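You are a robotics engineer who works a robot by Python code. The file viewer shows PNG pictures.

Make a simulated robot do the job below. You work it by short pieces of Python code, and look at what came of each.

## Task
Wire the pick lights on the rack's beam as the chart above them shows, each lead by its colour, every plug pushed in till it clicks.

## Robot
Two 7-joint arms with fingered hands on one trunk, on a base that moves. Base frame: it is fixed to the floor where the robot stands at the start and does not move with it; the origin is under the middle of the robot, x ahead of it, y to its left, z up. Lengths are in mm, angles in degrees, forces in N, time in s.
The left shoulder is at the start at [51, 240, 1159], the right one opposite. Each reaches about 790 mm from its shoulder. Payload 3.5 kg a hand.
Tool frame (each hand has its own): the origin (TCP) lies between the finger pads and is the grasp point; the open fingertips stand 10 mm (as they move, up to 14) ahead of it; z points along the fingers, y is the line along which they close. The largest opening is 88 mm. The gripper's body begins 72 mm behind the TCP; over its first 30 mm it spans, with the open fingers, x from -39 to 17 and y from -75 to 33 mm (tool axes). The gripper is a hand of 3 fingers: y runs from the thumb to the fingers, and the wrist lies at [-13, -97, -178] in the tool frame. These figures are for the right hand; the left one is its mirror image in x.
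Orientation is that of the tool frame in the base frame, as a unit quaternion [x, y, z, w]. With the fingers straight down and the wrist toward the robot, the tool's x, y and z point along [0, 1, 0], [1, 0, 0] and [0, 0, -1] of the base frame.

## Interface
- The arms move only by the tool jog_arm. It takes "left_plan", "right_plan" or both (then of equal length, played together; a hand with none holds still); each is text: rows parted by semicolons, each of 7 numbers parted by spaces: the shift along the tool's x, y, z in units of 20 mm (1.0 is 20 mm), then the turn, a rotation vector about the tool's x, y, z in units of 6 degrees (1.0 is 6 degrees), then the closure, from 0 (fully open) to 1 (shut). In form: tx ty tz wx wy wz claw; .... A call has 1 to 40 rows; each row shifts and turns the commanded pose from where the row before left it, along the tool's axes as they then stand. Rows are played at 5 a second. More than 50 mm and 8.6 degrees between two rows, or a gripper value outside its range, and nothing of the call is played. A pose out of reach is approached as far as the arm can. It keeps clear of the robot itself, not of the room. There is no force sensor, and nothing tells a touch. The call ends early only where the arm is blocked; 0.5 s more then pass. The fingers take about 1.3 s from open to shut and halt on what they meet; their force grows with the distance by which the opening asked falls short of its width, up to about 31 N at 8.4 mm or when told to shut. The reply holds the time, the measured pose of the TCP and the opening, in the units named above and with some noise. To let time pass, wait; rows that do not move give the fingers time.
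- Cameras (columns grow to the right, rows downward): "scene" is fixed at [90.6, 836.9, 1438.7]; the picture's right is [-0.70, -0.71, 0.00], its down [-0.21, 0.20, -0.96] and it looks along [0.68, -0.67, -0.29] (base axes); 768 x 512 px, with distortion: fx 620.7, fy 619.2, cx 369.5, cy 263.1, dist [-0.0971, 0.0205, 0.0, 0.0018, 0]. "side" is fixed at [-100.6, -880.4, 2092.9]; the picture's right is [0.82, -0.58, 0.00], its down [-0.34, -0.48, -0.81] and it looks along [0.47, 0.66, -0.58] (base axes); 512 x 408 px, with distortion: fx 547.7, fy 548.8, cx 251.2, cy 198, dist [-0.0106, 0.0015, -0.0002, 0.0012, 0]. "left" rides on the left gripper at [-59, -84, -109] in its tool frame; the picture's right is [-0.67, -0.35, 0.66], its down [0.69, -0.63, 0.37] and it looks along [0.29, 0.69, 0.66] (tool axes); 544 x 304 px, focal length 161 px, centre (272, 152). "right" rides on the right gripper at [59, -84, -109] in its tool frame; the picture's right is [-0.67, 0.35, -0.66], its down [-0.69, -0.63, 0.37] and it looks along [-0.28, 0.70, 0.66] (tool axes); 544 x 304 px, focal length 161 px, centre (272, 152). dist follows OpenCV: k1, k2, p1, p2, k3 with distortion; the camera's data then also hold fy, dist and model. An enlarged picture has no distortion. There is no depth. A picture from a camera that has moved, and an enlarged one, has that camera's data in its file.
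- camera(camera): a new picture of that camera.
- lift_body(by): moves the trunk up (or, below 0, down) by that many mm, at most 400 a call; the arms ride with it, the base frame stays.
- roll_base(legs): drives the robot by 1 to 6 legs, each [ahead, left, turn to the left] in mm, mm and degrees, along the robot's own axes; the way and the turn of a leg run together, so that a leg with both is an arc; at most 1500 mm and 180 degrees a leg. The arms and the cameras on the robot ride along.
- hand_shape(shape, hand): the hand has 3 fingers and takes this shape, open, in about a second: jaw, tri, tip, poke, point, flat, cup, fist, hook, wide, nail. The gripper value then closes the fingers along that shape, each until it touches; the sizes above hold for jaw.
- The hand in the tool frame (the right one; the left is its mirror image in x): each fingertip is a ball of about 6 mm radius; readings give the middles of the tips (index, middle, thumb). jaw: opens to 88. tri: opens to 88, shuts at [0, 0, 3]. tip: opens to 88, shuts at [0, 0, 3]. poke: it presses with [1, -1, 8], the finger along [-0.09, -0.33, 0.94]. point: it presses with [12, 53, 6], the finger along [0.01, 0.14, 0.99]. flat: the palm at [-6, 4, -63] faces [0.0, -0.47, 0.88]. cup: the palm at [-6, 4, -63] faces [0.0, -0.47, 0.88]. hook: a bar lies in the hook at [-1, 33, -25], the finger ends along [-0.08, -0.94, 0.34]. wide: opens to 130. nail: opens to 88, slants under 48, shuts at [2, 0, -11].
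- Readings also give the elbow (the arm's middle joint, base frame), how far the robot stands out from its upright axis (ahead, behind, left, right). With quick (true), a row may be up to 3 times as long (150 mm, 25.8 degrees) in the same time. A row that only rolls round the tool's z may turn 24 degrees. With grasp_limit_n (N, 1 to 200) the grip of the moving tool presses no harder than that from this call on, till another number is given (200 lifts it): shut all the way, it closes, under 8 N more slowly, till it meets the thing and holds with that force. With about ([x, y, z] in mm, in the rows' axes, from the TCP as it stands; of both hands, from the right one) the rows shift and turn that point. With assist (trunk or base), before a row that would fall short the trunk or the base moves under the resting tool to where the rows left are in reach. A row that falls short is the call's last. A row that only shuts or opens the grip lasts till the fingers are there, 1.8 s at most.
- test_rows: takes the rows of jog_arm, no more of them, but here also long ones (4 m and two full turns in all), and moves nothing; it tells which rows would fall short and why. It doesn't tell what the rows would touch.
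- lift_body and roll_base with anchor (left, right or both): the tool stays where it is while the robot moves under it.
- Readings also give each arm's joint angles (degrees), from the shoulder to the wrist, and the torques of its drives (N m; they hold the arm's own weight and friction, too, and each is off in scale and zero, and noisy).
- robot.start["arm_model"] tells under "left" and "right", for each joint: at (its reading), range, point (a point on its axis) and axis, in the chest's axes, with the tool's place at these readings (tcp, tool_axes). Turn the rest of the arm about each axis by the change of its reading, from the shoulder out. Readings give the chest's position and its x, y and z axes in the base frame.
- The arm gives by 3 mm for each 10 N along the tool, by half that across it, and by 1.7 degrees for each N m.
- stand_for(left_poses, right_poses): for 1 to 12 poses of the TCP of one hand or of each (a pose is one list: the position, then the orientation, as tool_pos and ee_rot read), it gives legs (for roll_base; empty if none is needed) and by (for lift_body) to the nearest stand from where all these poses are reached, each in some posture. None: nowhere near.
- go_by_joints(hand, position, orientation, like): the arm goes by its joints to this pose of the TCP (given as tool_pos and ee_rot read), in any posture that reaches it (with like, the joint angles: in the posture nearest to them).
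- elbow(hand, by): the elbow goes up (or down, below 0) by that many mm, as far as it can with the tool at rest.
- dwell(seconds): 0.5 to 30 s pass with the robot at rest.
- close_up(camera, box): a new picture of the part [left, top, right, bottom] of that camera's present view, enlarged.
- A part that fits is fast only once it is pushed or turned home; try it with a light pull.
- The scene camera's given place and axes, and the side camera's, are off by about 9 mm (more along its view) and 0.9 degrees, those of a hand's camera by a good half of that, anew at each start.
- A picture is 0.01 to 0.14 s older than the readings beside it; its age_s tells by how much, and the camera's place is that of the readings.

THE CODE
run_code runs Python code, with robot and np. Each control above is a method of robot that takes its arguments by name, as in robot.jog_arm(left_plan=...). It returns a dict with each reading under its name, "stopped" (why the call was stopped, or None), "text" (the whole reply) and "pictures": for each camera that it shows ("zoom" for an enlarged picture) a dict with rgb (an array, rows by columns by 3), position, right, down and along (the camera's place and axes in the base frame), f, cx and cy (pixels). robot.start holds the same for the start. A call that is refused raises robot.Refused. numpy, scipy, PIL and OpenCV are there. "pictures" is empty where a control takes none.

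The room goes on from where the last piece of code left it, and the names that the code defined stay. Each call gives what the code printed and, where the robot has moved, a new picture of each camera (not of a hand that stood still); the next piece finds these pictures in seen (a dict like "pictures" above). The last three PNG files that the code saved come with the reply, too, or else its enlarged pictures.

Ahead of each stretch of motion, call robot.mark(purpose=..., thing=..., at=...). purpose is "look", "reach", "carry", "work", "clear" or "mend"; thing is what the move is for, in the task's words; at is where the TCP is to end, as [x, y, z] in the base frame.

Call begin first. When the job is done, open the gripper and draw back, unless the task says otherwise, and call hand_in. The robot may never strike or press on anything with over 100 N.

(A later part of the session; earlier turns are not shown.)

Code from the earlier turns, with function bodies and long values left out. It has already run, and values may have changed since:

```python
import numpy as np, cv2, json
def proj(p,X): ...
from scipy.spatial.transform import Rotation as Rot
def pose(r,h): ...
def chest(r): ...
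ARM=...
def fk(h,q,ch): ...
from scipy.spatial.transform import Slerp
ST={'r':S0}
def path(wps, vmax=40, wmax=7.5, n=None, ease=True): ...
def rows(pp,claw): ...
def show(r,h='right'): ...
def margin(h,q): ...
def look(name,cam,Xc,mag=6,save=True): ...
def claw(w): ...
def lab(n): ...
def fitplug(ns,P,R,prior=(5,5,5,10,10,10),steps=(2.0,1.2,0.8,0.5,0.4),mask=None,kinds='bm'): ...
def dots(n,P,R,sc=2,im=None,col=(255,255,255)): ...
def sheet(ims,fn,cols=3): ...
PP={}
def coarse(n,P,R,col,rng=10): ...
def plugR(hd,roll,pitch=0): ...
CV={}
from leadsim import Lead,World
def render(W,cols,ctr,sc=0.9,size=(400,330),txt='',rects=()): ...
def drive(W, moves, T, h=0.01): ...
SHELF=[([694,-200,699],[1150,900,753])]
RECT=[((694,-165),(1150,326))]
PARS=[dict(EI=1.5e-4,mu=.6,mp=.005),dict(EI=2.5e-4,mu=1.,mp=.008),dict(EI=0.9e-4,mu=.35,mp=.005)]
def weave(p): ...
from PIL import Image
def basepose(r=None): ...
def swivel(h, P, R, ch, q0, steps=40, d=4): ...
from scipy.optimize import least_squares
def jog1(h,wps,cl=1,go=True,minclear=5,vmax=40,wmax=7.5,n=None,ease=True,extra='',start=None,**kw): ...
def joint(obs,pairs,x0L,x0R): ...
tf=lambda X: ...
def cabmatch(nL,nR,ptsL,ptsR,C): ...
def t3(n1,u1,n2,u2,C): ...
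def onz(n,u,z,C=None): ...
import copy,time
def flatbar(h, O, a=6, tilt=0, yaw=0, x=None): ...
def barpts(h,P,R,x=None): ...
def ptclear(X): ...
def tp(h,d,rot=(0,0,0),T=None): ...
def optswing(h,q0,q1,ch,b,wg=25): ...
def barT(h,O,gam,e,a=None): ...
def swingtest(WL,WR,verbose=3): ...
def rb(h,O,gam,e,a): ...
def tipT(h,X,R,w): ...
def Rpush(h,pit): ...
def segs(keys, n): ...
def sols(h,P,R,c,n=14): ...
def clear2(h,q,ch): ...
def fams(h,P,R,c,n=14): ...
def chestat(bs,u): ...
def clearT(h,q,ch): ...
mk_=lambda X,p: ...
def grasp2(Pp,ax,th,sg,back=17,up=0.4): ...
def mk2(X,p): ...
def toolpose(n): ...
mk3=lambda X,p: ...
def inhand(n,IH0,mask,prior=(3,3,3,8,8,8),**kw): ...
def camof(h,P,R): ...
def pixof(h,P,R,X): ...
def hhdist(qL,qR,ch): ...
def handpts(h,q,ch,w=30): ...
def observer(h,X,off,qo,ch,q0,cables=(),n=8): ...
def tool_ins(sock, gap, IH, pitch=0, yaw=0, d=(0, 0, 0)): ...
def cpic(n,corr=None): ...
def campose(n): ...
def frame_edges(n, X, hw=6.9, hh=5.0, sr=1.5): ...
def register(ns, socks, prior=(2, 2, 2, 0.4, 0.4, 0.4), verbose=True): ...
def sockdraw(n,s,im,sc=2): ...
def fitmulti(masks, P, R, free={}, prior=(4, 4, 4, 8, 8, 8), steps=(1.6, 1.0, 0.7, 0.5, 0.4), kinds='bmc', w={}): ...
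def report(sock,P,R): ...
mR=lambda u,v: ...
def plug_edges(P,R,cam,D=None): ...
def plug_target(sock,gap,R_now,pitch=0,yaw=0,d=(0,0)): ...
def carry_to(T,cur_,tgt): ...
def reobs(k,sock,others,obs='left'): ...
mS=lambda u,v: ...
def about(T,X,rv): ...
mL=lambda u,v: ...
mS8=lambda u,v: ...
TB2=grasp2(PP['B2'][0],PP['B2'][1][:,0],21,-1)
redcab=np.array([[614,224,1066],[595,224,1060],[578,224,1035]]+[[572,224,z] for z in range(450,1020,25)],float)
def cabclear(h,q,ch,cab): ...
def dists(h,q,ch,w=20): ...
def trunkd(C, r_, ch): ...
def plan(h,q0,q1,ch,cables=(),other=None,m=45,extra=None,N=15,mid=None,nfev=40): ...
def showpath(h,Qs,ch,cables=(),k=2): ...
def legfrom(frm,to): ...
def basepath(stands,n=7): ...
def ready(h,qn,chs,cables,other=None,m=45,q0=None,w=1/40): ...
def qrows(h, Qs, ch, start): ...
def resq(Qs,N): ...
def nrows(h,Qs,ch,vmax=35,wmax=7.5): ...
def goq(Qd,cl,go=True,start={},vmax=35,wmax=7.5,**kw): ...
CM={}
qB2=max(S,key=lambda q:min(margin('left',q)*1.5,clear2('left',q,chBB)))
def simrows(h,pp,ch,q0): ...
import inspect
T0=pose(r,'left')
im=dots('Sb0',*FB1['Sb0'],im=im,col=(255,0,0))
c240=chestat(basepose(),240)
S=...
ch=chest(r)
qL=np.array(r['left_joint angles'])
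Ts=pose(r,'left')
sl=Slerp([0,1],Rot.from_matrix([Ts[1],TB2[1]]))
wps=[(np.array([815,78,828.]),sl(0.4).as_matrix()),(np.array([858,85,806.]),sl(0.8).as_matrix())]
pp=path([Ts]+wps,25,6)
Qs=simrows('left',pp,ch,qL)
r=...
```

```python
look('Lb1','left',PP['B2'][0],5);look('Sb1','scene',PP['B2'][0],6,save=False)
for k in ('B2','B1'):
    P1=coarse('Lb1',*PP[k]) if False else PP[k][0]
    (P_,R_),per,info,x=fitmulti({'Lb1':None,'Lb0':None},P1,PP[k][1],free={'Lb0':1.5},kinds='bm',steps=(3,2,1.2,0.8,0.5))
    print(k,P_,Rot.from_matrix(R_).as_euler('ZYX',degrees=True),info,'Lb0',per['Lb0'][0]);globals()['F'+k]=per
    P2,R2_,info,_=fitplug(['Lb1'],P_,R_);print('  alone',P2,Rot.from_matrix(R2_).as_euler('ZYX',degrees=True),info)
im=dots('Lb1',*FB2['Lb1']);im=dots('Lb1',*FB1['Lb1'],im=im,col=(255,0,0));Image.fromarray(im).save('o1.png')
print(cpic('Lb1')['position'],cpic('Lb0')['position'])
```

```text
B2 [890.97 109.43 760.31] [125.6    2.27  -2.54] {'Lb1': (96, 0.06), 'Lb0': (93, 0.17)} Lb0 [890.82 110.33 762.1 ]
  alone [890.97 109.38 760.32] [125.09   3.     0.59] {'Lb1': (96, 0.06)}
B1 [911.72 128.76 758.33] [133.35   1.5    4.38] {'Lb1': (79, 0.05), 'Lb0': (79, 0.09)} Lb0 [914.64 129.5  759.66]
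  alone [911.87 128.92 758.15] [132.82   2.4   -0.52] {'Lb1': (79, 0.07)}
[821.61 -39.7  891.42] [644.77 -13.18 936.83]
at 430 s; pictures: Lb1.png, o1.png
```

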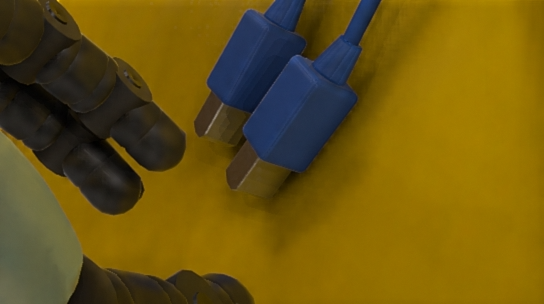

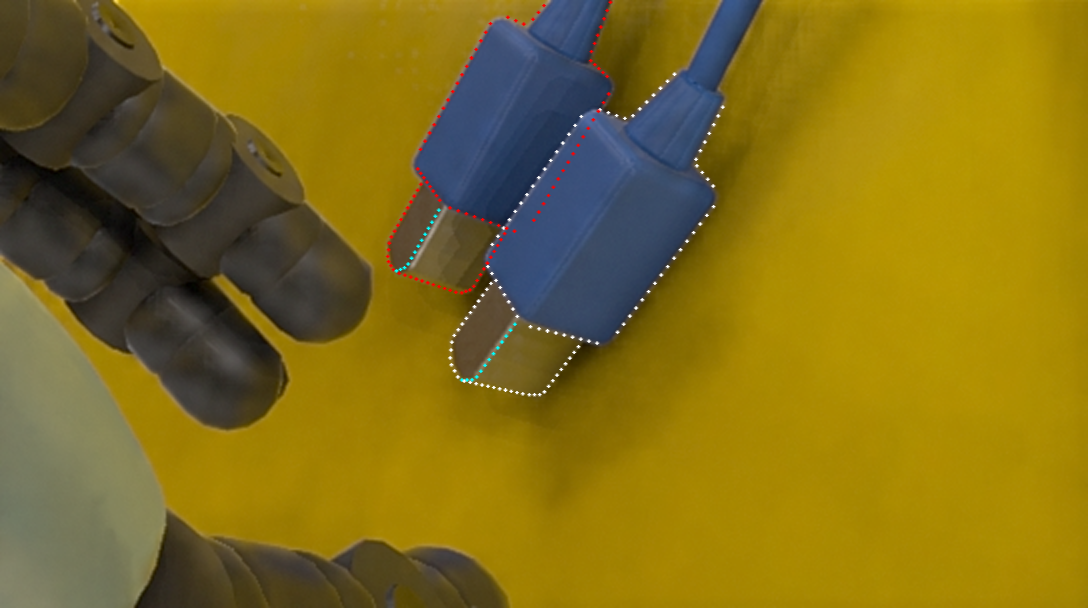

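```python
PB2=np.array([890.9,109.3,760.5]);axB=plugR(127.3,0)[:,0];TB2=grasp2(PB2,axB,21,-1);print(TB2[0],TB2[1])
yv=TB2[1][:,1];Th3=(TB2[0]-4.0*yv-axB*3+[0,0,19],TB2[1])
ch=chest(ST['r']);sl=Slerp([0,1],Rot.from_matrix([wps[-1][1],TB2[1]]))
r=jog1('left',[(np.array([885,88,792.]),sl(0.8).as_matrix()),Th3],cl=claw(26),vmax=16,wmax=4,minclear=8,start=wps[-1])
if r:
    CM['left']=Th3
    look('Lb2','left',PB2,5);look('Sb2','scene',PB2,6)
```

```text
[901.85  94.92 763.7 ] [[-0.57  0.8  -0.22]
 [ 0.74  0.61  0.29]
 [ 0.36 -0.   -0.93]]
5 rows; room (42, 6, 'lights', 5) margin 10 q [  48.   23.  -22.   60.  138.  109. -161.]
t 431.6 stopped None | left [901.3  89.9 785. ] open 27.5 q [47.1, 23.2, -21.6, 62.3, 137.3, 110.2, -161.7] elbow [585.0, 97.9, 964.8] clear (43, 7, 'lights')
   err [ 0.81 -0.21  2.3 ] [-0.22 -0.45 -0.06] [[-4.9, 18.4, 3.7], [9.7, 18.8, 3.4], [-0.4, -19.9, 2.2]]
at 432 s; pictures: scene, left, side, Lb2.png, Sb2.png
```

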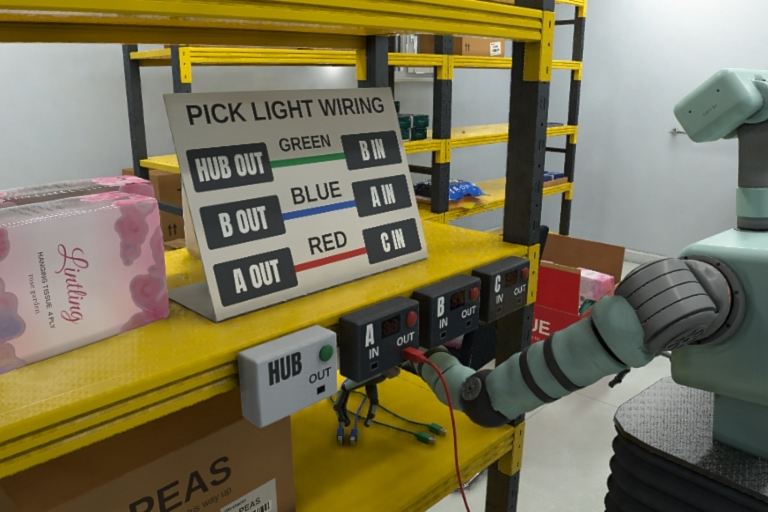

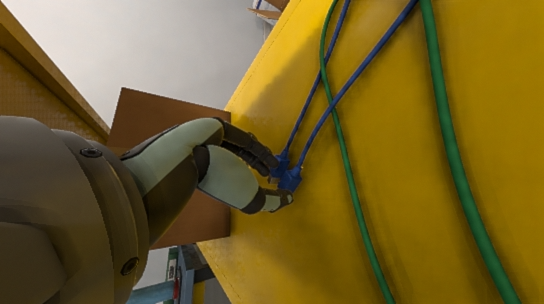

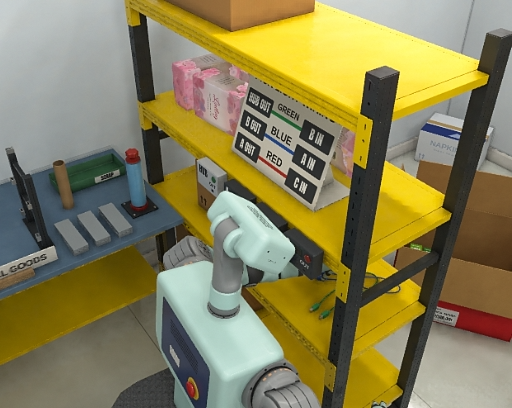

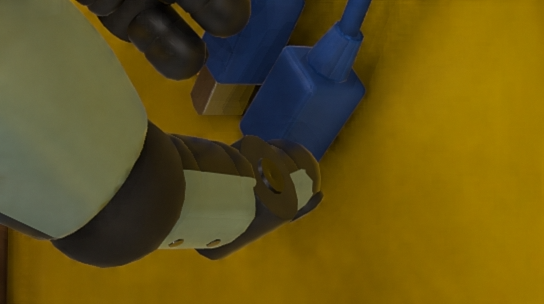

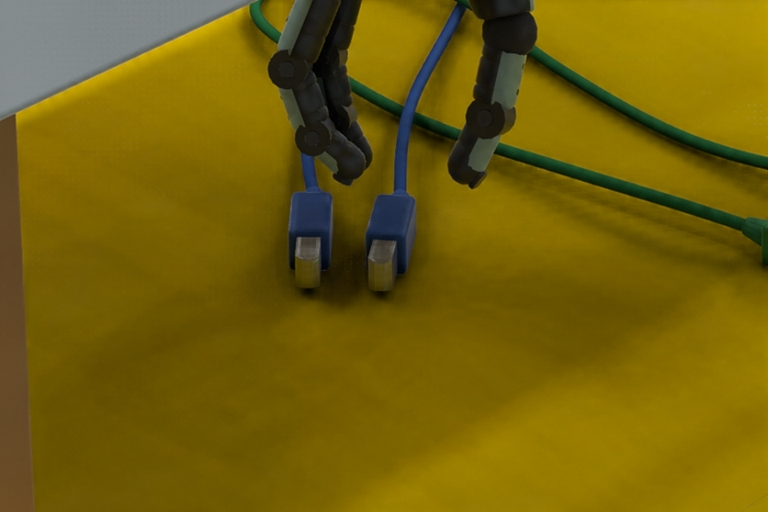

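```python
mk_=lambda X,p:(lambda u,v:(v>128 and u<330))(*proj(p,X))
P2,R2_,info,_=fitplug(['Lb2'],PB2,plugR(127.3,0),prior=(2,2,.7,3,3,3),mask=mk_,kinds='bk');print(P2,Rot.from_matrix(R2_).as_euler('ZYX',degrees=True),info)
im=dots('Lb2',P2,R2_);Image.fromarray(im).save('o1.png')
Pq,Rq=toolpose('Lb2');print(Pq,pose(ST['r'],'left')[0]);print('offset in tool axes',TB2[1].T@(Pq-grasp2(P2,axB,21,-1)[0]))
p=cpic('Sb2')
for t in ST['r']['left_fingertips']:print(proj(p,Pq+Rq@t))
```

```text
[891.35 107.95 760.51] [128.32   0.26  -1.04] {'Lb2': (48, 0.01)}
[901.21  89.08 785.14] [901.3  89.9 785. ]
offset in tool axes [  4.96  -3.6  -21.05]
[355.37 160.01]
[346.84 166.98]
[464.21 166.44]
at 432 s; pictures: o1.png
```

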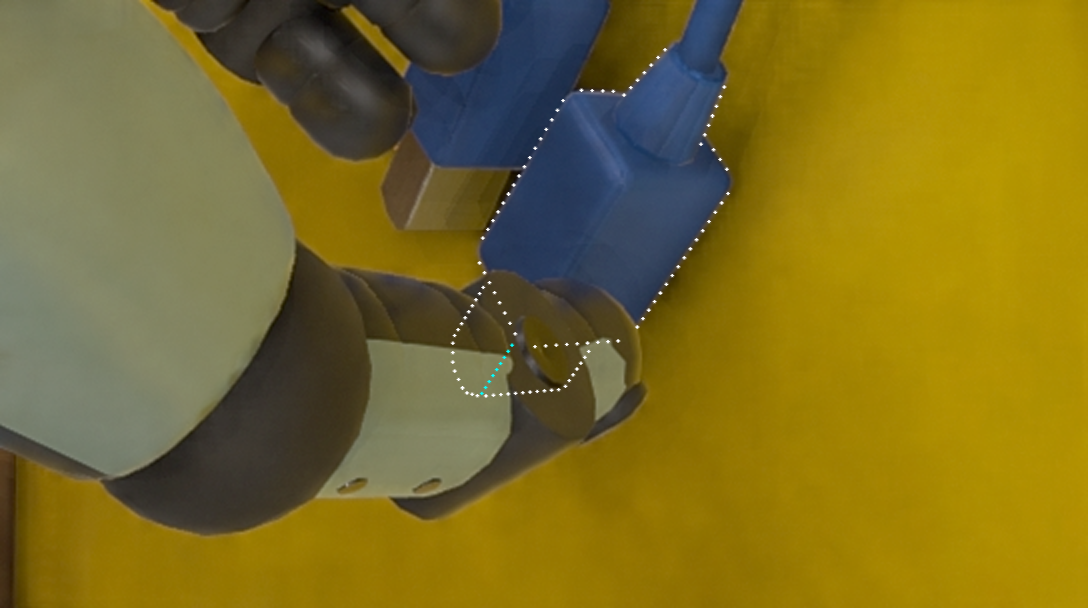

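```python
axB=plugR(128,0)[:,0];TB2=grasp2(P2,axB,21,-1);yv=TB2[1][:,1];K=lambda dz,dy,dx=0:(TB2[0]+dy*yv+axB*dx+[0,0,dz],TB2[1])
keys=[((Pq,Rq),claw(26)),(K(10,-3.8,-1),claw(26)),(K(5.5,-1.5),claw(26)),(K(2.5,1.5),claw(26)),(K(0.5,3),claw(26)),(K(0.3,0.5),claw(26))]
pp,cl=segs(keys,[2,1,1,1,1])
r=robot.jog_arm(left_plan=rows(pp,cl));show(r,'left');CM['left']=pp[-1];print('err',pose(r,'left')[0]-pp[-1][0],r['left_fingertips'])
look('Lb3','left',PB2,5);look('Sb3','scene',PB2,6)
```

```text
t 433.3 stopped None | left [901.6  94.9 764.8] open 27.0 q [47.1, 21.6, -20.6, 57.3, 137.7, 104.9, -158.6] elbow [582.8, 91.5, 965.8] clear (48, 19, 'shelf')
err [-1.28  0.88  0.79] [[-4.9, 18.4, 3.7], [9.7, 18.8, 3.4], [0.9, -20.4, 2.2]]
at 433 s; pictures: scene, left, side, Lb3.png, Sb3.png
```

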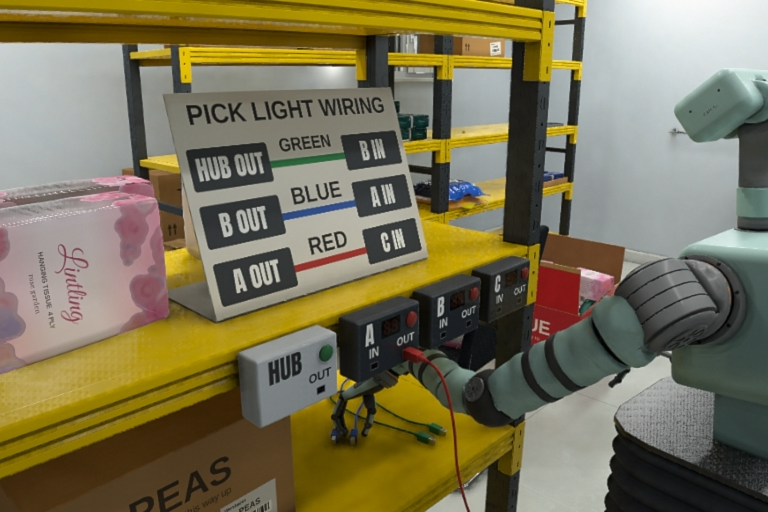

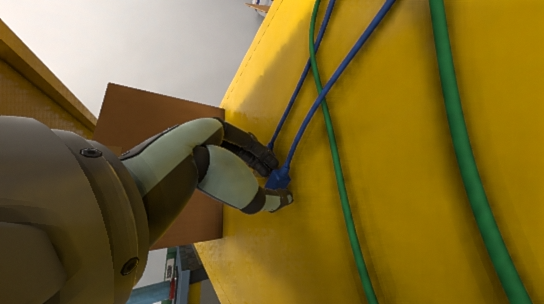

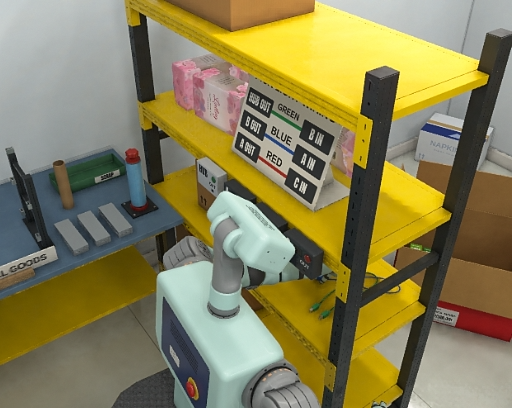

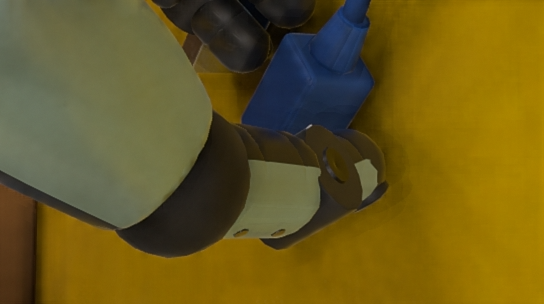

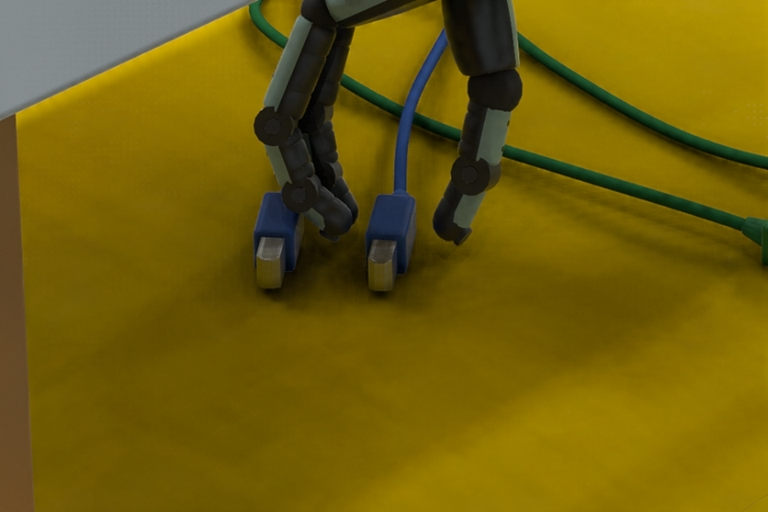

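```python
mk_=lambda X,p:(lambda u,v:(v>120))(*proj(p,X))
P3,R3,info,_=fitplug(['Lb3'],P2,R2_,prior=(2,2,1,2,2,2),mask=mk_,kinds='bk');print(P3,Rot.from_matrix(R3).as_euler('ZYX',degrees=True),info)
Pq,Rq=toolpose('Lb3');G=grasp2(P3,axB,21,-1);d=G[0]-Pq;print('to go',d,'along',d@axB,'lateral',d@yv, np.degrees(Rot.from_matrix(G[1]@Rq.T).as_rotvec()))
p=cpic('Sb3')
for t in ST['r']['left_fingertips']:print((Pq+Rq@t),proj(p,Pq+Rq@t))
```

```text
[892.23 107.47 759.51] [128.48  -0.25  -1.85] {'Lb3': (45, 0.02)}
to go [ 0.03 -1.88 -1.6 ] along -1.497584417834807 lateral -1.132207160671296 [-0.41  0.19  0.42]
[919.91 103.79 759.22] [339.04 218.04]
[911.96 114.71 764.78] [330.69 225.3 ]
[886.17  83.97 762.44] [448.63 225.6 ]
at 433 s; pictures: none, as the robot has not moved
```

```python
T1=(CM['left'][0]-axB*1.0-yv*0.4+[0,0,-0.9],CM['left'][1])
r=robot.jog_arm(left_plan=rows([CM['left'],T1],claw(22))+'; 0 0 0 0 0 0 1; 0 0 0 0 0 0 1',grasp_limit_n=14);show(r,'left');CM['left']=T1;print(r['left_fingertips'])
look('Lb4','left',PB2,5);look('Sb4','scene',PB2,6)
```

```text
t 434.5 stopped None | left [901.5  94.5 763.3] open 17.0 q [47.3, 21.4, -20.6, 56.7, 137.6, 104.6, -158.3] elbow [585.1, 86.3, 964.0] clear (48, 6, 'lights')
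[[-4.8, 12.0, 2.3], [10.7, 12.0, 2.5], [-1.2, -9.9, 1.7]]
at 435 s; pictures: scene, left, side, Lb4.png, Sb4.png
```

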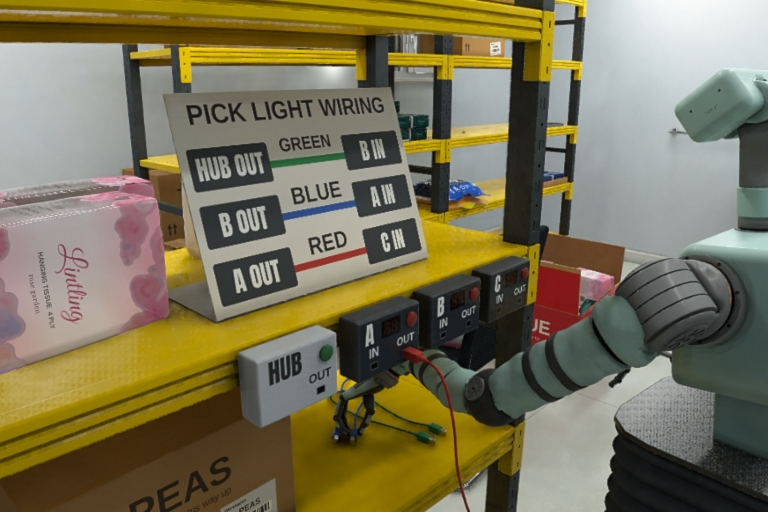

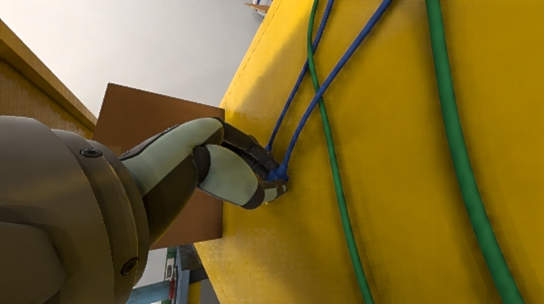

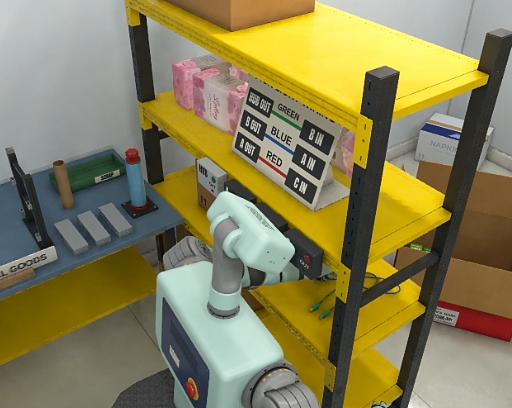

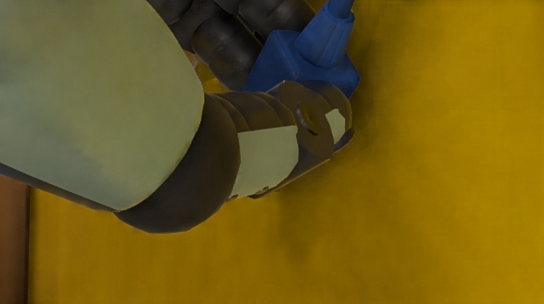

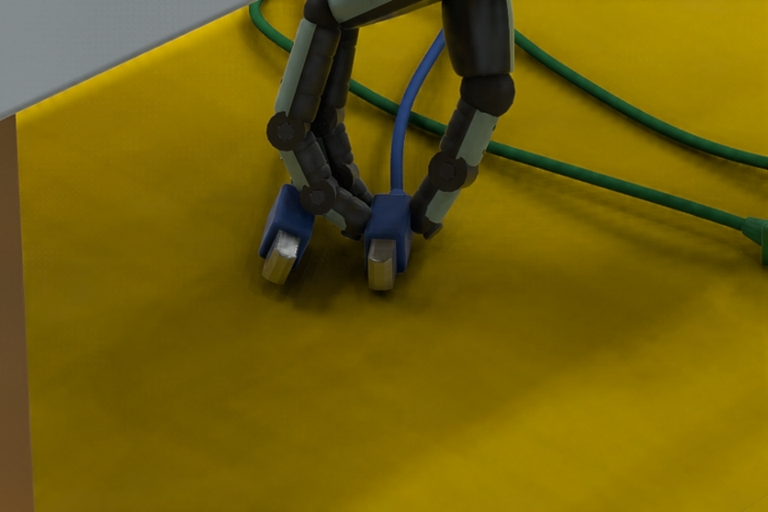

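```python
mS=lambda u,v:(v<238 and (u<372 or u>408));mL=lambda u,v:(v>80 or u<255)
(P4,R4),per,info,x=fitmulti({'Sb4':mS,'Lb4':mL},P2,R2_,free={'Sb4':1.2},prior=(2,2,1,4,4,4),kinds='bmck')
Pq,Rq=toolpose('Lb4');IHB=(Rq.T@(P4-Pq),Rq.T@R4);print(P4,Rot.from_matrix(R4).as_euler('ZYX',degrees=True),info,'in tool',IHB[0],IHB[1])
print(SHELF,RECT)
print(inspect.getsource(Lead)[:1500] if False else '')
ims=[];t0=time.time()
def simblue(wp_,p,shots=()):
    W=weave(p);drive(W,{},.3);fm=0;out=[];Pp=PB2
    for i,(P_,R_) in enumerate(wp_):
        fm=max(fm,drive(W,{(1,0):(P_,R_)},max(.4,np.linalg.norm(np.array(P_)-Pp)/130)));Pp=np.array(P_)
        if i in shots:out.append(render(W,'GB',(800,120,600),.55,txt=f"{i} mu {p['mu']} F {fm:.2f}",rects=RECT))
    drive(W,{},1);out.append(render(W,'GB',(800,120,600),.55,txt=f"end mu {p['mu']} F {fm:.2f}",rects=RECT));return W,out
wpA=[([880,112,785],plugR(128,0)),([800,95,830],plugR(110,0,-10)),([650,120,860],plugR(90,-20,-20)),([500,170,900],plugR(50,-40,-20)),([490,300,980],plugR(10,-70,-10)),([600,288,1066],plugR(0,-90)),([648,288,1066],plugR(0,-90))]
for p in PARS:
    W,o=simblue(wpA,p,(2,3,4));ims+=o;print(p,(W.L[0].N[[0,-1]]*1e3).round().tolist(),(W.L[1].N[-1]*1e3).round())
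sheet(ims,'o1.png',4);print(time.time()-t0)
```

```text
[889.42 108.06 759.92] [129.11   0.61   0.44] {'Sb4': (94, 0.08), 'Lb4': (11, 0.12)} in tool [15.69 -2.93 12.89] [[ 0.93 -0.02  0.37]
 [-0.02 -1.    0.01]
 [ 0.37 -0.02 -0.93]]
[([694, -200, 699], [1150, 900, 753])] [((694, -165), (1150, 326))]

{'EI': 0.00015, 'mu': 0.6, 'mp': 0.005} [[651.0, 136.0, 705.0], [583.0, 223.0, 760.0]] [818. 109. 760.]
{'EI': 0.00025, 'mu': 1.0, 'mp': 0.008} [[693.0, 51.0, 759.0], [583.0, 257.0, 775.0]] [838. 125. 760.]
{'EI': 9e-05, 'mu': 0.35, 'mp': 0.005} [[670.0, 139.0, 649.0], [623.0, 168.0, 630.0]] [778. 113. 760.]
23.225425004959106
at 435 s; pictures: o1.png
```

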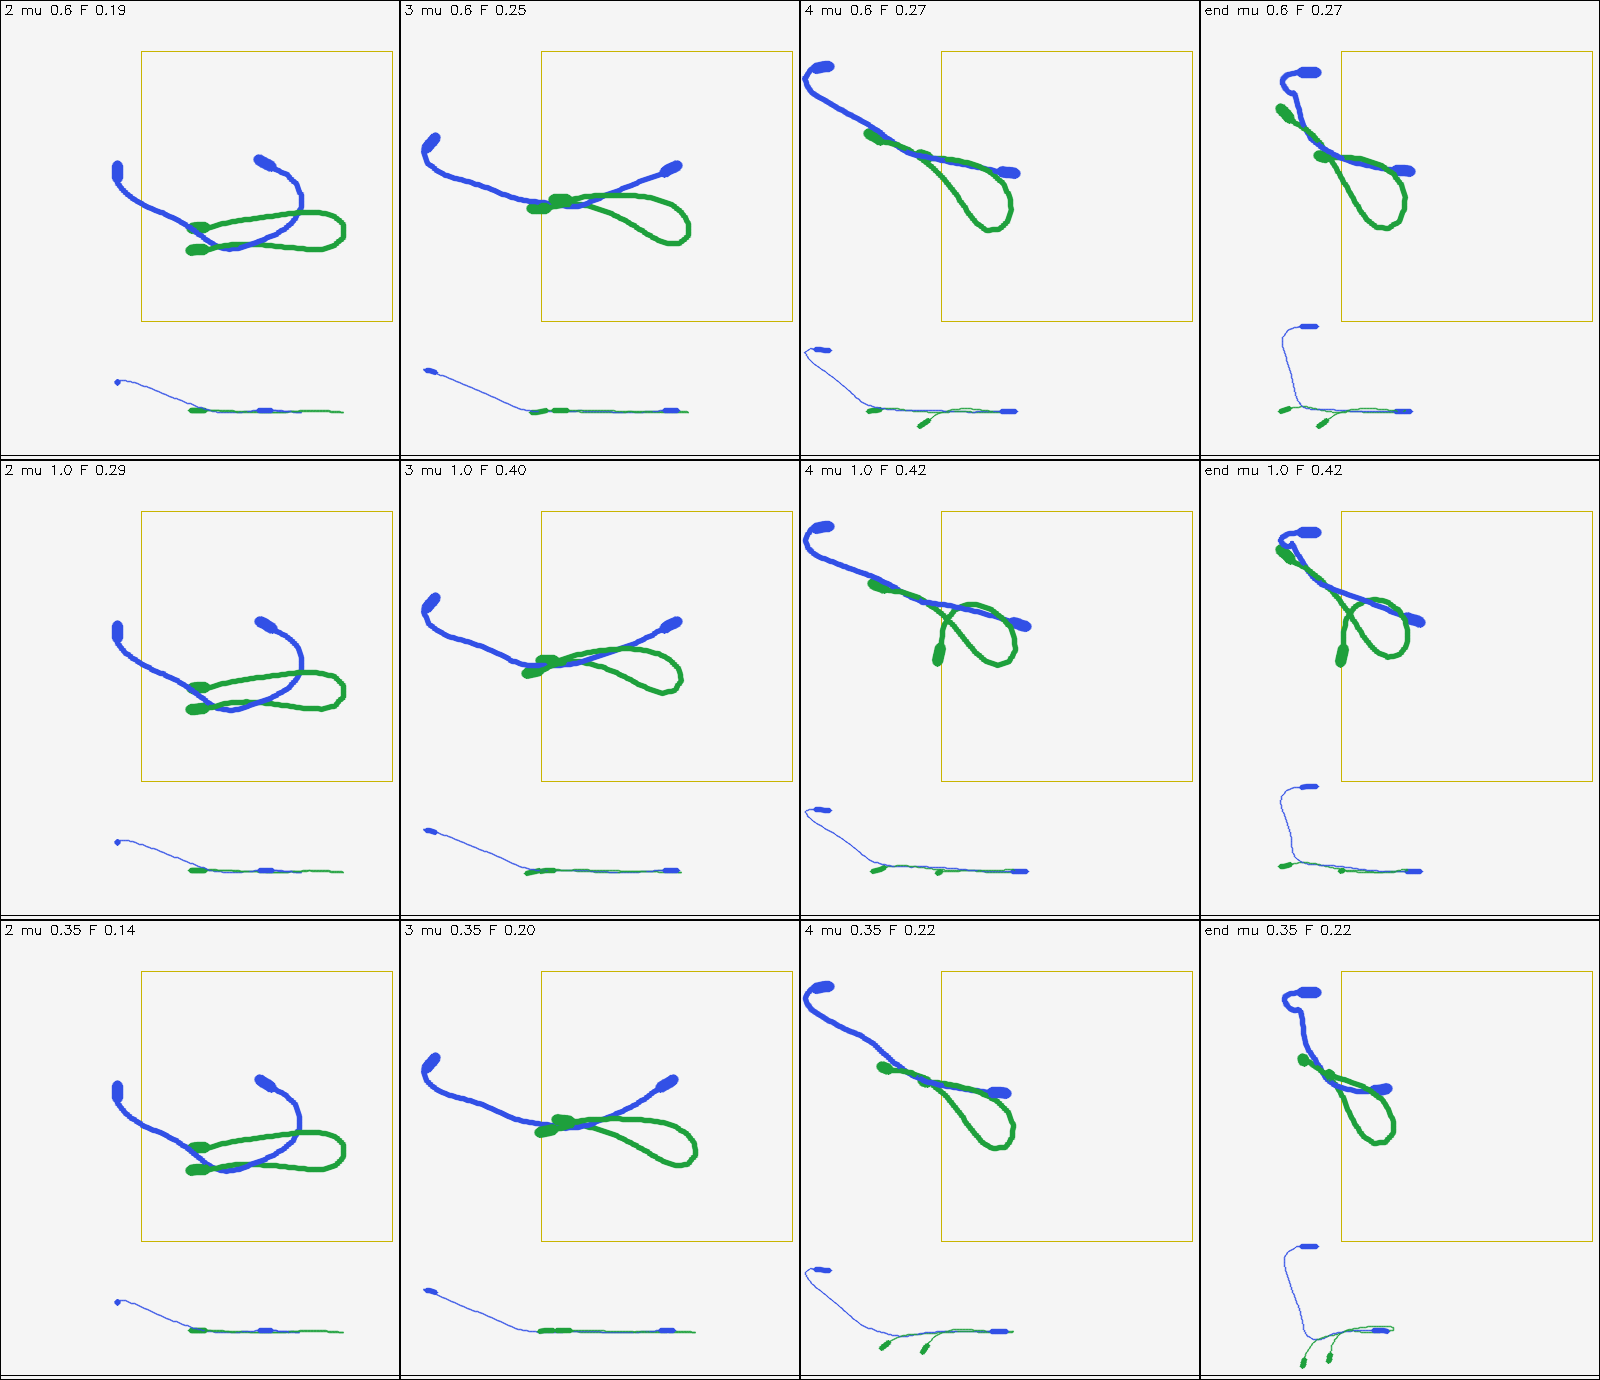

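```python
import os;print(os.cpu_count())
print(CV['B'][::max(1,len(CV['B'])//16)].round().tolist());print(CV['G'][::max(1,len(CV['G'])//16)].round().tolist())
endw=[([505,290,1066],plugR(10,-70,-10)),([600,288,1066],plugR(0,-90)),([648,288,1066],plugR(0,-90))]
CAND={'up':[([880,112,790],plugR(128,0)),([830,110,900],plugR(110,-20,10)),([720,110,960],plugR(90,-40,20)),([580,130,1000],plugR(60,-50,10)),([510,180,1060],plugR(40,-60,0))]+endw,
'left':[([880,115,790],plugR(128,0)),([860,270,850],plugR(110,0,0)),([790,295,950],plugR(100,-30,20)),([700,170,960],plugR(80,-40,20)),([520,170,1000],plugR(40,-60,0))]+endw,
'right':[([880,112,790],plugR(128,0)),([850,20,900],plugR(110,-20,10)),([730,-80,950],plugR(100,-40,20)),([580,-20,1000],plugR(80,-50,10)),([510,180,1060],plugR(40,-60,0))]+endw}
ims=[];t0=time.time()
for k,w in CAND.items():
    for p in PARS[:2]:
        W,o=simblue(w,p,(2,3,4));ims+=o;print(k,p['mu'],(W.L[0].N[[0,-1]]*1e3).round().tolist(),(W.L[1].N[-1]*1e3).round())
sheet(ims[:12],'o1.png',4);sheet(ims[12:],'o2.png',4);print(time.time()-t0)
```

```text
2
[[908.0, 72.0, 760.0], [926.0, 59.0, 763.0], [943.0, 44.0, 763.0], [958.0, 27.0, 761.0], [972.0, 10.0, 759.0], [985.0, -9.0, 756.0], [998.0, -28.0, 755.0], [1010.0, -47.0, 755.0], [1023.0, -66.0, 756.0], [1037.0, -83.0, 758.0], [1056.0, -96.0, 759.0], [1078.0, -97.0, 757.0], [1093.0, -82.0, 756.0], [1094.0, -59.0, 755.0], [1083.0, -40.0, 758.0], [1069.0, -22.0, 759.0], [1053.0, -5.0, 759.0], [1037.0, 11.0, 758.0], [1021.0, 27.0, 756.0], [1005.0, 42.0, 755.0], [988.0, 58.0, 755.0], [971.0, 73.0, 756.0], [954.0, 88.0, 758.0], [936.0, 101.0, 760.0]]
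[[820.0, 7.0, 761.0], [842.0, 13.0, 762.0], [864.0, 17.0, 762.0], [887.0, 21.0, 761.0], [910.0, 24.0, 759.0], [932.0, 27.0, 757.0], [955.0, 30.0, 756.0], [978.0, 33.0, 757.0], [1001.0, 34.0, 759.0], [1023.0, 33.0, 759.0], [1046.0, 27.0, 757.0], [1062.0, 12.0, 756.0], [1063.0, -10.0, 757.0], [1048.0, -27.0, 757.0], [1026.0, -33.0, 759.0], [1003.0, -33.0, 759.0], [980.0, -30.0, 758.0], [957.0, -27.0, 756.0], [935.0, -25.0, 755.0], [912.0, -23.0, 755.0], [889.0, -23.0, 755.0], [866.0, -24.0, 756.0], [843.0, -27.0, 758.0], [821.0, -33.0, 760.0]]
up 0.6 [[562.0, 486.0, 7.0], [423.0, 546.0, 7.0]] [568. 283. 529.]
up 1.0 [[697.0, 59.0, 762.0], [686.0, 88.0, 749.0]] [614. 272. 634.]
left 0.6 [[741.0, -10.0, 762.0], [749.0, 17.0, 762.0]] [816. 203. 761.]
left 1.0 [[756.0, 4.0, 760.0], [766.0, -21.0, 769.0]] [833. 167. 761.]
right 0.6 [[726.0, 60.0, 763.0], [631.0, 315.0, 561.0]] [576. 233. 543.]
right 1.0 [[755.0, 113.0, 762.0], [734.0, 91.0, 760.0]] [781.  57. 760.]
48.896313190460205
at 435 s; pictures: o1.png, o2.png
```

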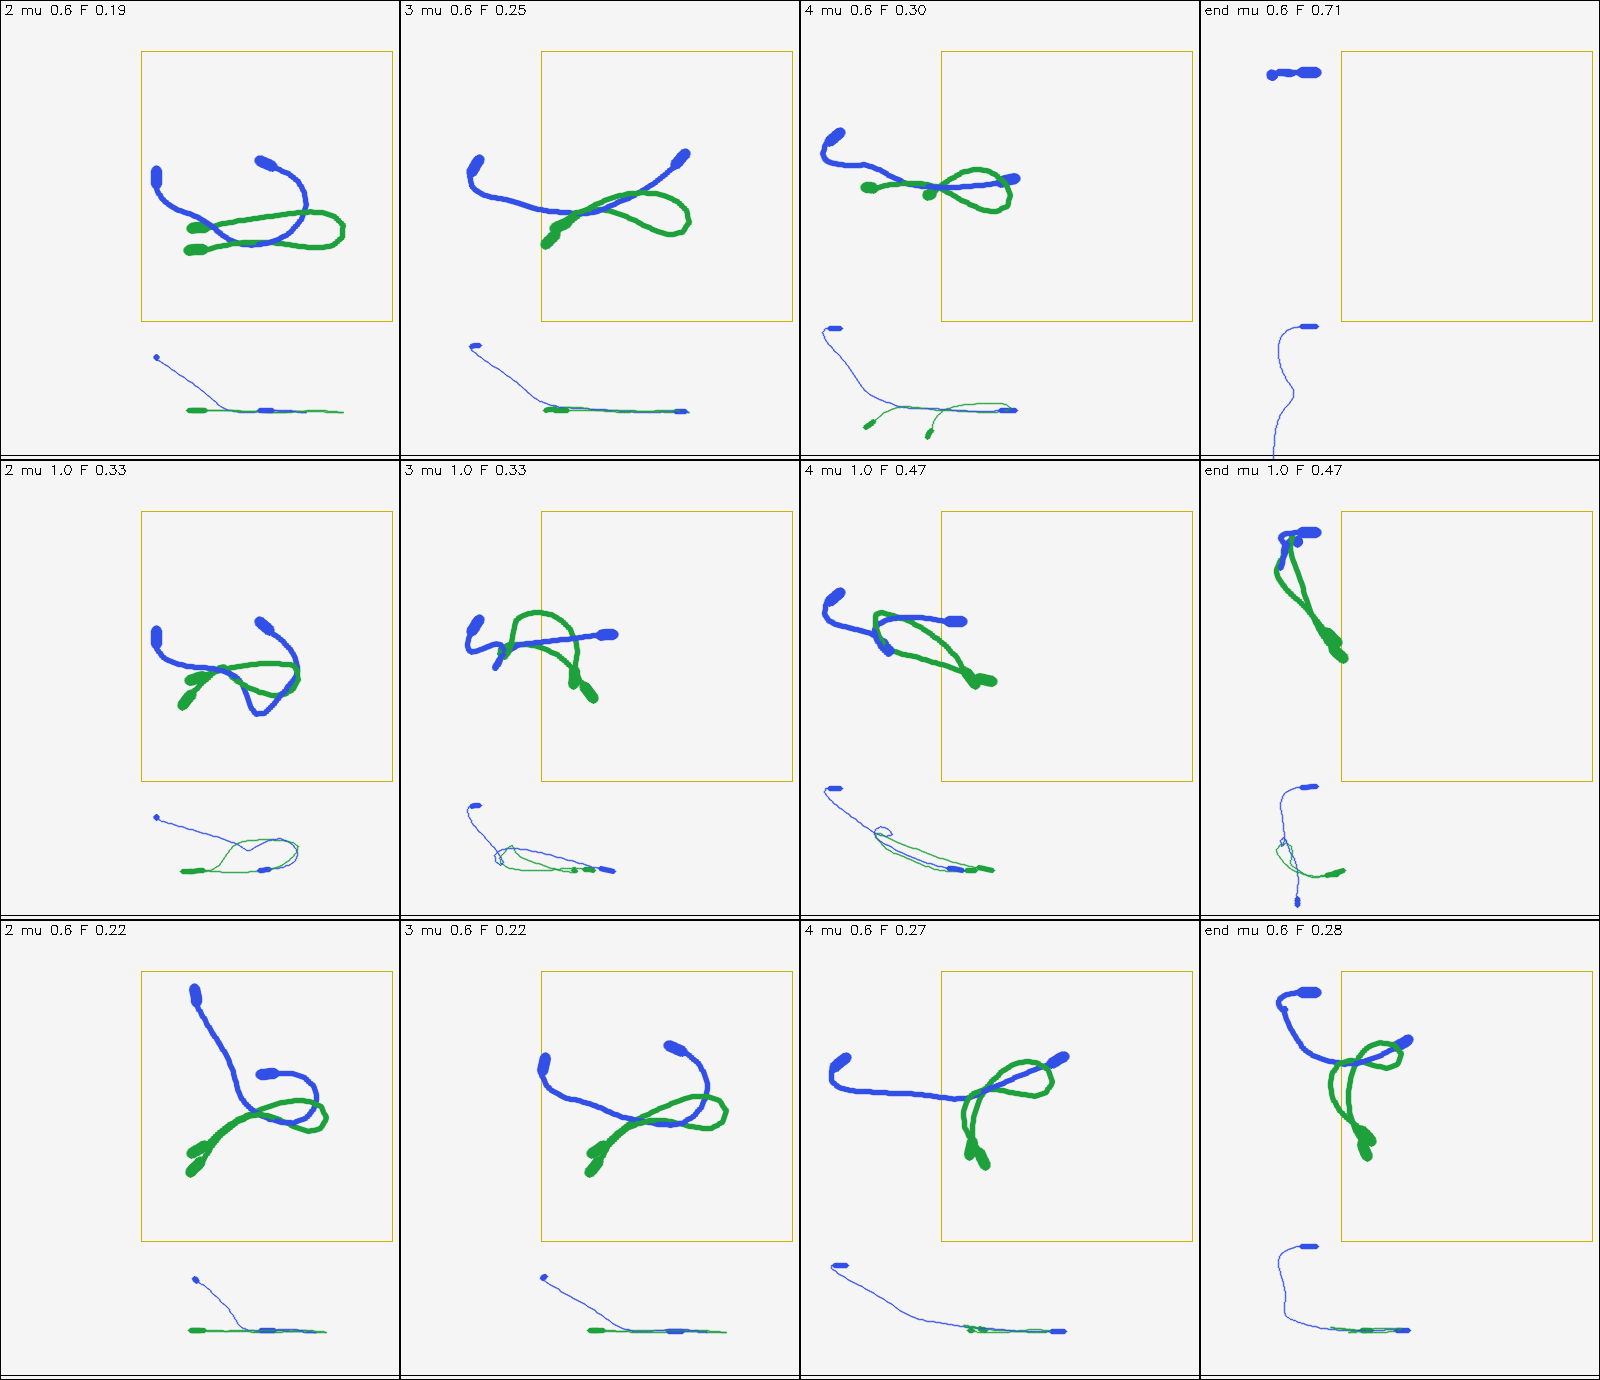

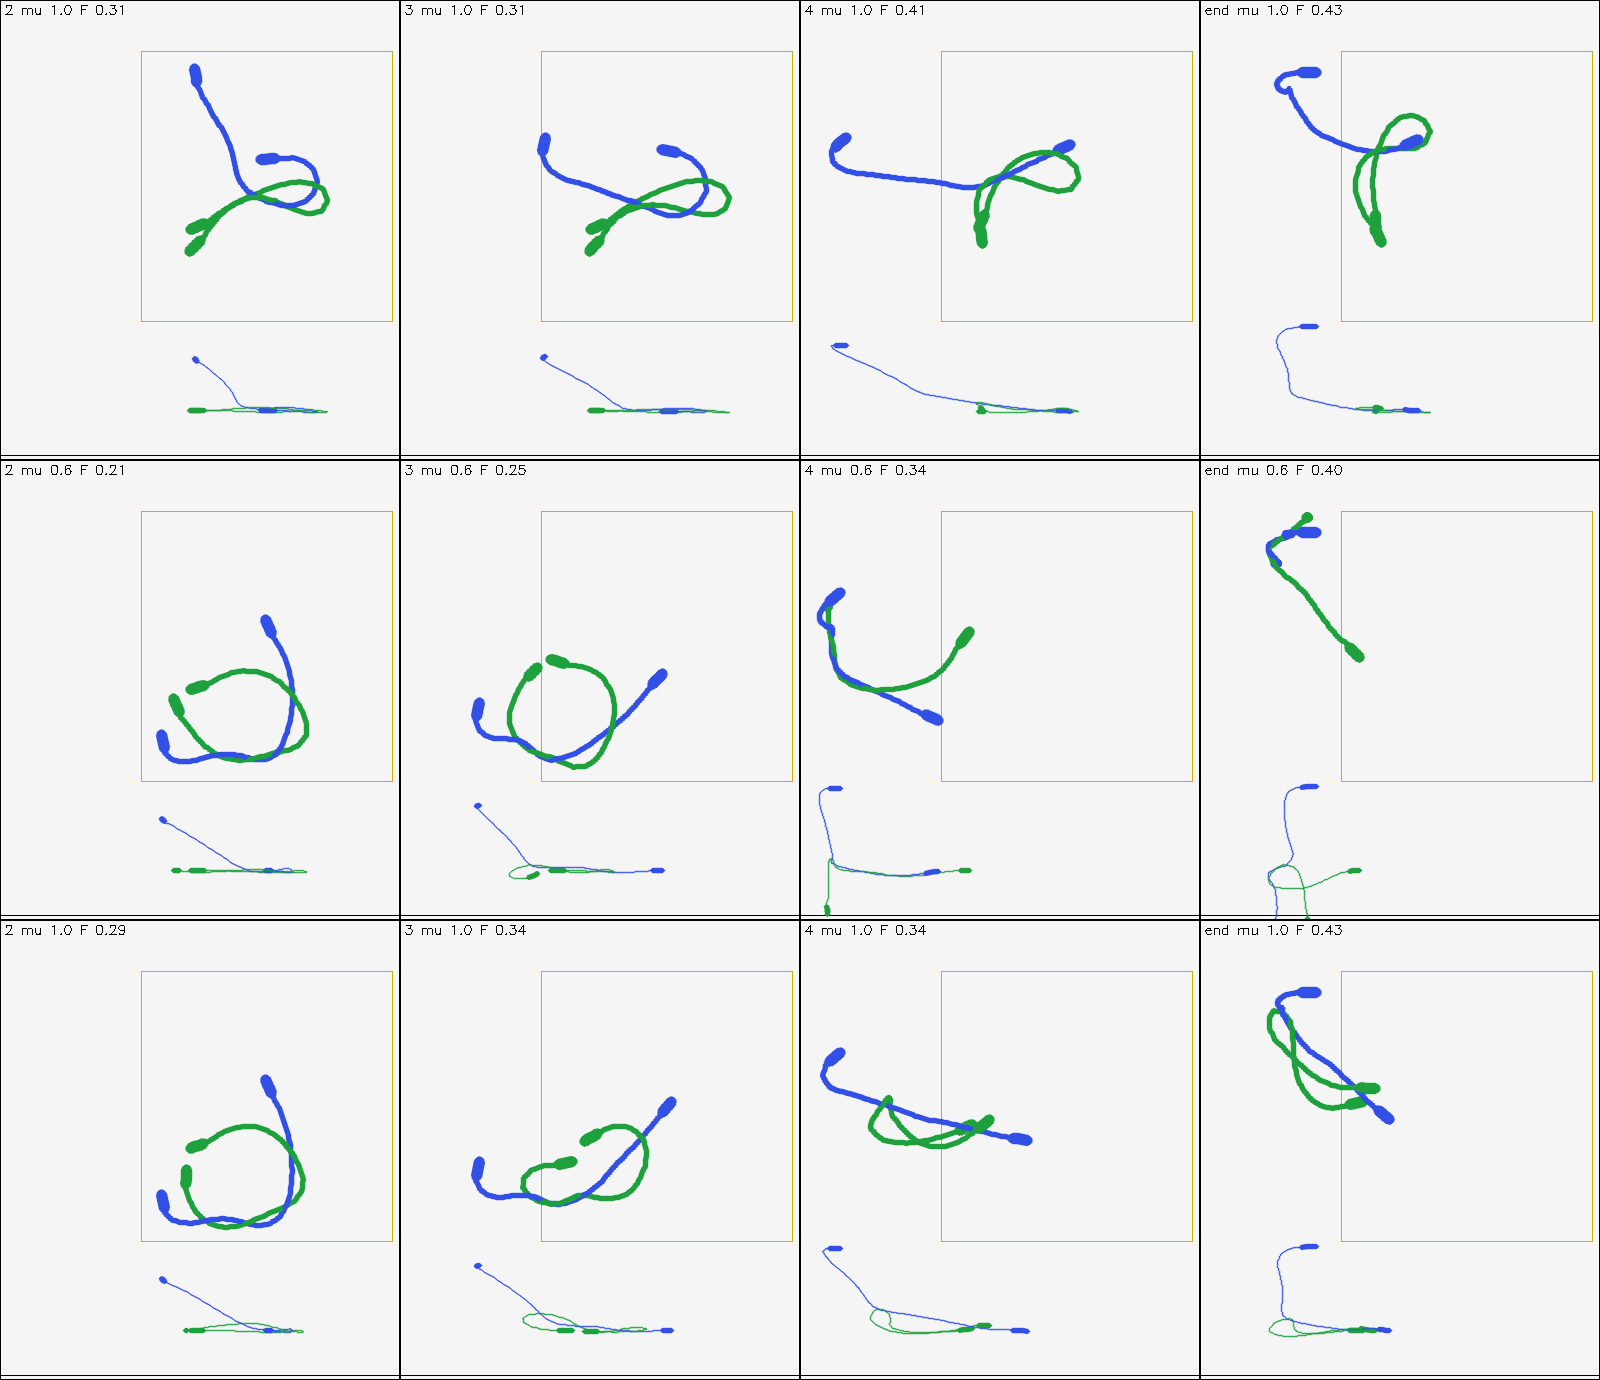

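```python
r=ST['r'];ch=chest(r);qL=np.array(r['left_joint angles'])
def plugof(h,q,ch,IH):
    P,R=fk(h,q,ch)[:2];return P+R@IH[0],R@IH[1]
def reachq(h,X,q0,ch,IH,cables,m=45,cm=35,w=1/30,qn=None):
    rng=ARM[h]['rng'];qn=q0 if qn is None else qn
    def f(q):
        C,r_,d=dists(h,q,ch,12);e=list((plugof(h,q,ch,IH)[0]-X)/[12,6,15])+list((q-qn)*w)+list(np.maximum(0,20-np.minimum(q-rng[:,0],rng[:,1]-q))/3)+list(np.maximum(0,m-d)/4)+list(np.maximum(0,60-trunkd(C,r_,ch))/6)
        for cb in cables:e+=list(np.maximum(0,cm-(np.linalg.norm(C[:,None]-cb[None],axis=2).min(1)-r_))/4)
        return np.array(e)
    q=least_squares(f,q0,max_nfev=80).x;Pp,Rp=plugof(h,q,ch,IH)
    print(q.round(),'plug',Pp.round(),Rot.from_matrix(Rp).as_euler('ZYX',degrees=True).round(),'tool z',fk(h,q,ch)[1][:,2].round(1),'elbow',fk(h,q,ch)[2][3].round(),'room',round(dists(h,q,ch,12)[2].min()),[round(cabclear(h,q,ch,c)) for c in cables]);return q
for X in ([870,200,820],[850,275,850],[800,280,850],[740,330,860]):
    q1=reachq('left',np.array(X),qL,ch,IHB,[redcab])
print(redcab[::4].round().tolist())
```

```text
[  42.   29.  -19.   68.  120.  117. -152.] plug [872. 200. 817.] [145.   4. -17.] tool z [-0.1  0.4 -0.9] elbow [566. 135. 961.] room 45 [35]
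[  42.   30.  -26.   55.   97.  119. -152.] plug [854. 273. 846.] [151. -15. -40.] tool z [-0.2  0.8 -0.6] elbow [567. 135. 963.] room 44 [35]
[  18.   33.  -14.   92.  100.  103. -152.] plug [802. 278. 847.] [134.  -9. -40.] tool z [ 0.1  0.8 -0.6] elbow [454. 187. 915.] room 44 [35]
[   5.   22.   10.  109.   95.  109. -122.] plug [710. 329. 858.] [160.  40. -43.] tool z [ 0.4  0.6 -0.7] elbow [382. 157. 882.] room 43 [35]
[[614.0, 224.0, 1066.0], [572.0, 224.0, 475.0], [572.0, 224.0, 575.0], [572.0, 224.0, 675.0], [572.0, 224.0, 775.0], [572.0, 224.0, 875.0], [572.0, 224.0, 975.0]]
at 435 s; pictures: none, as the robot has not moved
```

```python
def toolof(Pp,Rp,IH):
    R=Rp@IH[1].T;return Pp-R@IH[0],R
qb=reachq('left',np.array([876,185,808]),qL,ch,IHB,[redcab],cm=40)
qc=reachq('left',np.array([848,282,835]),qb,ch,IHB,[redcab],cm=40)
qd=reachq('left',np.array([790,275,850]),np.array([15,28,-14,100,110,100,-150.]),ch,IHB,[redcab],cm=45)
qe=reachq('left',np.array([745,140,860]),np.array([-4,33,-15,128,125,70,-120.]),ch,IHB,[redcab],cm=60,m=55)
T0=CM['left'];W1=[(T0[0]+[-3,4,16],T0[1])]+[fk('left',q,ch)[:2] for q in (qb,qc,qd,qe)]
pp=path([T0]+W1,24,6);Qs=simrows('left',pp,ch,qL);print(len(pp));showpath('left',Qs,ch,[redcab],2)
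wp1=[(T[0]+T[1]@IHB[0],T[1]@IHB[1]) for T in W1]
wp2=wp1+[([505,190,860],wp1[-1][1]),([495,230,900],plugR(40,-70,0)),([520,300,920],plugR(10,-85,0))]
ims=[]
for p in PARS:
    W,o=simblue(wp2,p,(3,5,6));ims+=o;print(p['mu'],(W.L[0].N[[0,-1]]*1e3).round().tolist(),(W.L[1].N[-1]*1e3).round())
sheet(ims,'o1.png',4)
```

```text
[  43.   29.  -19.   66.  125.  114. -152.] plug [877. 185. 806.] [142.   4. -13.] tool z [-0.1  0.4 -0.9] elbow [570. 130. 963.] room 45 [40]
[  28.   29.  -14.   74.  101.   98. -152.] plug [849. 279. 834.] [135. -14. -37.] tool z [ 0.   0.8 -0.6] elbow [504. 157. 923.] room 44 [40]
[  14.   29.   -6.   99.  104.   98. -151.] plug [790. 275. 850.] [134.   1. -37.] tool z [ 0.2  0.7 -0.7] elbow [430. 175. 899.] room 46 [45]
[  -9.   33.  -16.  125.  110.   67. -121.] plug [747. 140. 858.] [ 97.  15. -48.] tool z [ 0.7  0.3 -0.7] elbow [312. 203. 906.] room 95 [106]
22
   [  48   21  -20   54  138  103 -157] [903.  93. 763.] z [-0.2  0.3 -0.9] room -4 body 237 [88]
   [  47   23  -21   61  136  109 -160] [899. 101. 784.] z [-0.2  0.3 -0.9] room 18 body 237 [73]
   [  45   27  -22   65  130  113 -155] [896. 145. 805.] z [-0.1  0.3 -0.9] room 37 body 242 [48]
   [  42   31  -23   68  125  114 -151] [890. 189. 818.] z [-0.1  0.4 -0.9] room 45 body 246 [28]
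   [  38   35  -26   70  120  110 -150] [882. 232. 825.] z [-0.   0.6 -0.8] room 51 body 247 [8]
   [  34   39  -30   73  113  108 -148] [868. 261. 833.] z [ 0.   0.8 -0.7] room 41 body 246 [3]
   [  25   44  -28   88  110  113 -147] [833. 262. 847.] z [ 0.1  0.7 -0.7] room 40 body 240 [1]
   [  15   49  -24  104  113  112 -140] [794. 257. 858.] z [ 0.2  0.6 -0.7] room 45 body 235 [3]
   [   7   53  -25  115  115  104 -130] [770. 232. 864.] z [ 0.4  0.6 -0.7] room 64 body 216 [20]
   [   2   55  -27  122  112   96 -121] [753. 187. 867.] z [ 0.5  0.4 -0.7] room 80 body 177 [50]
   [   1   53  -32  125  107   90 -115] [746. 134. 869.] z [ 0.7  0.3 -0.7] room 89 body 145 [73]
0.6 [[734.0, 2.0, 760.0], [755.0, -18.0, 763.0]] [904. 166. 760.]
1.0 [[665.0, 66.0, 706.0], [645.0, 50.0, 702.0]] [907. 140. 760.]
0.35 [[707.0, 9.0, 761.0], [725.0, -15.0, 761.0]] [895. 158. 760.]
at 435 s; pictures: o1.png
```

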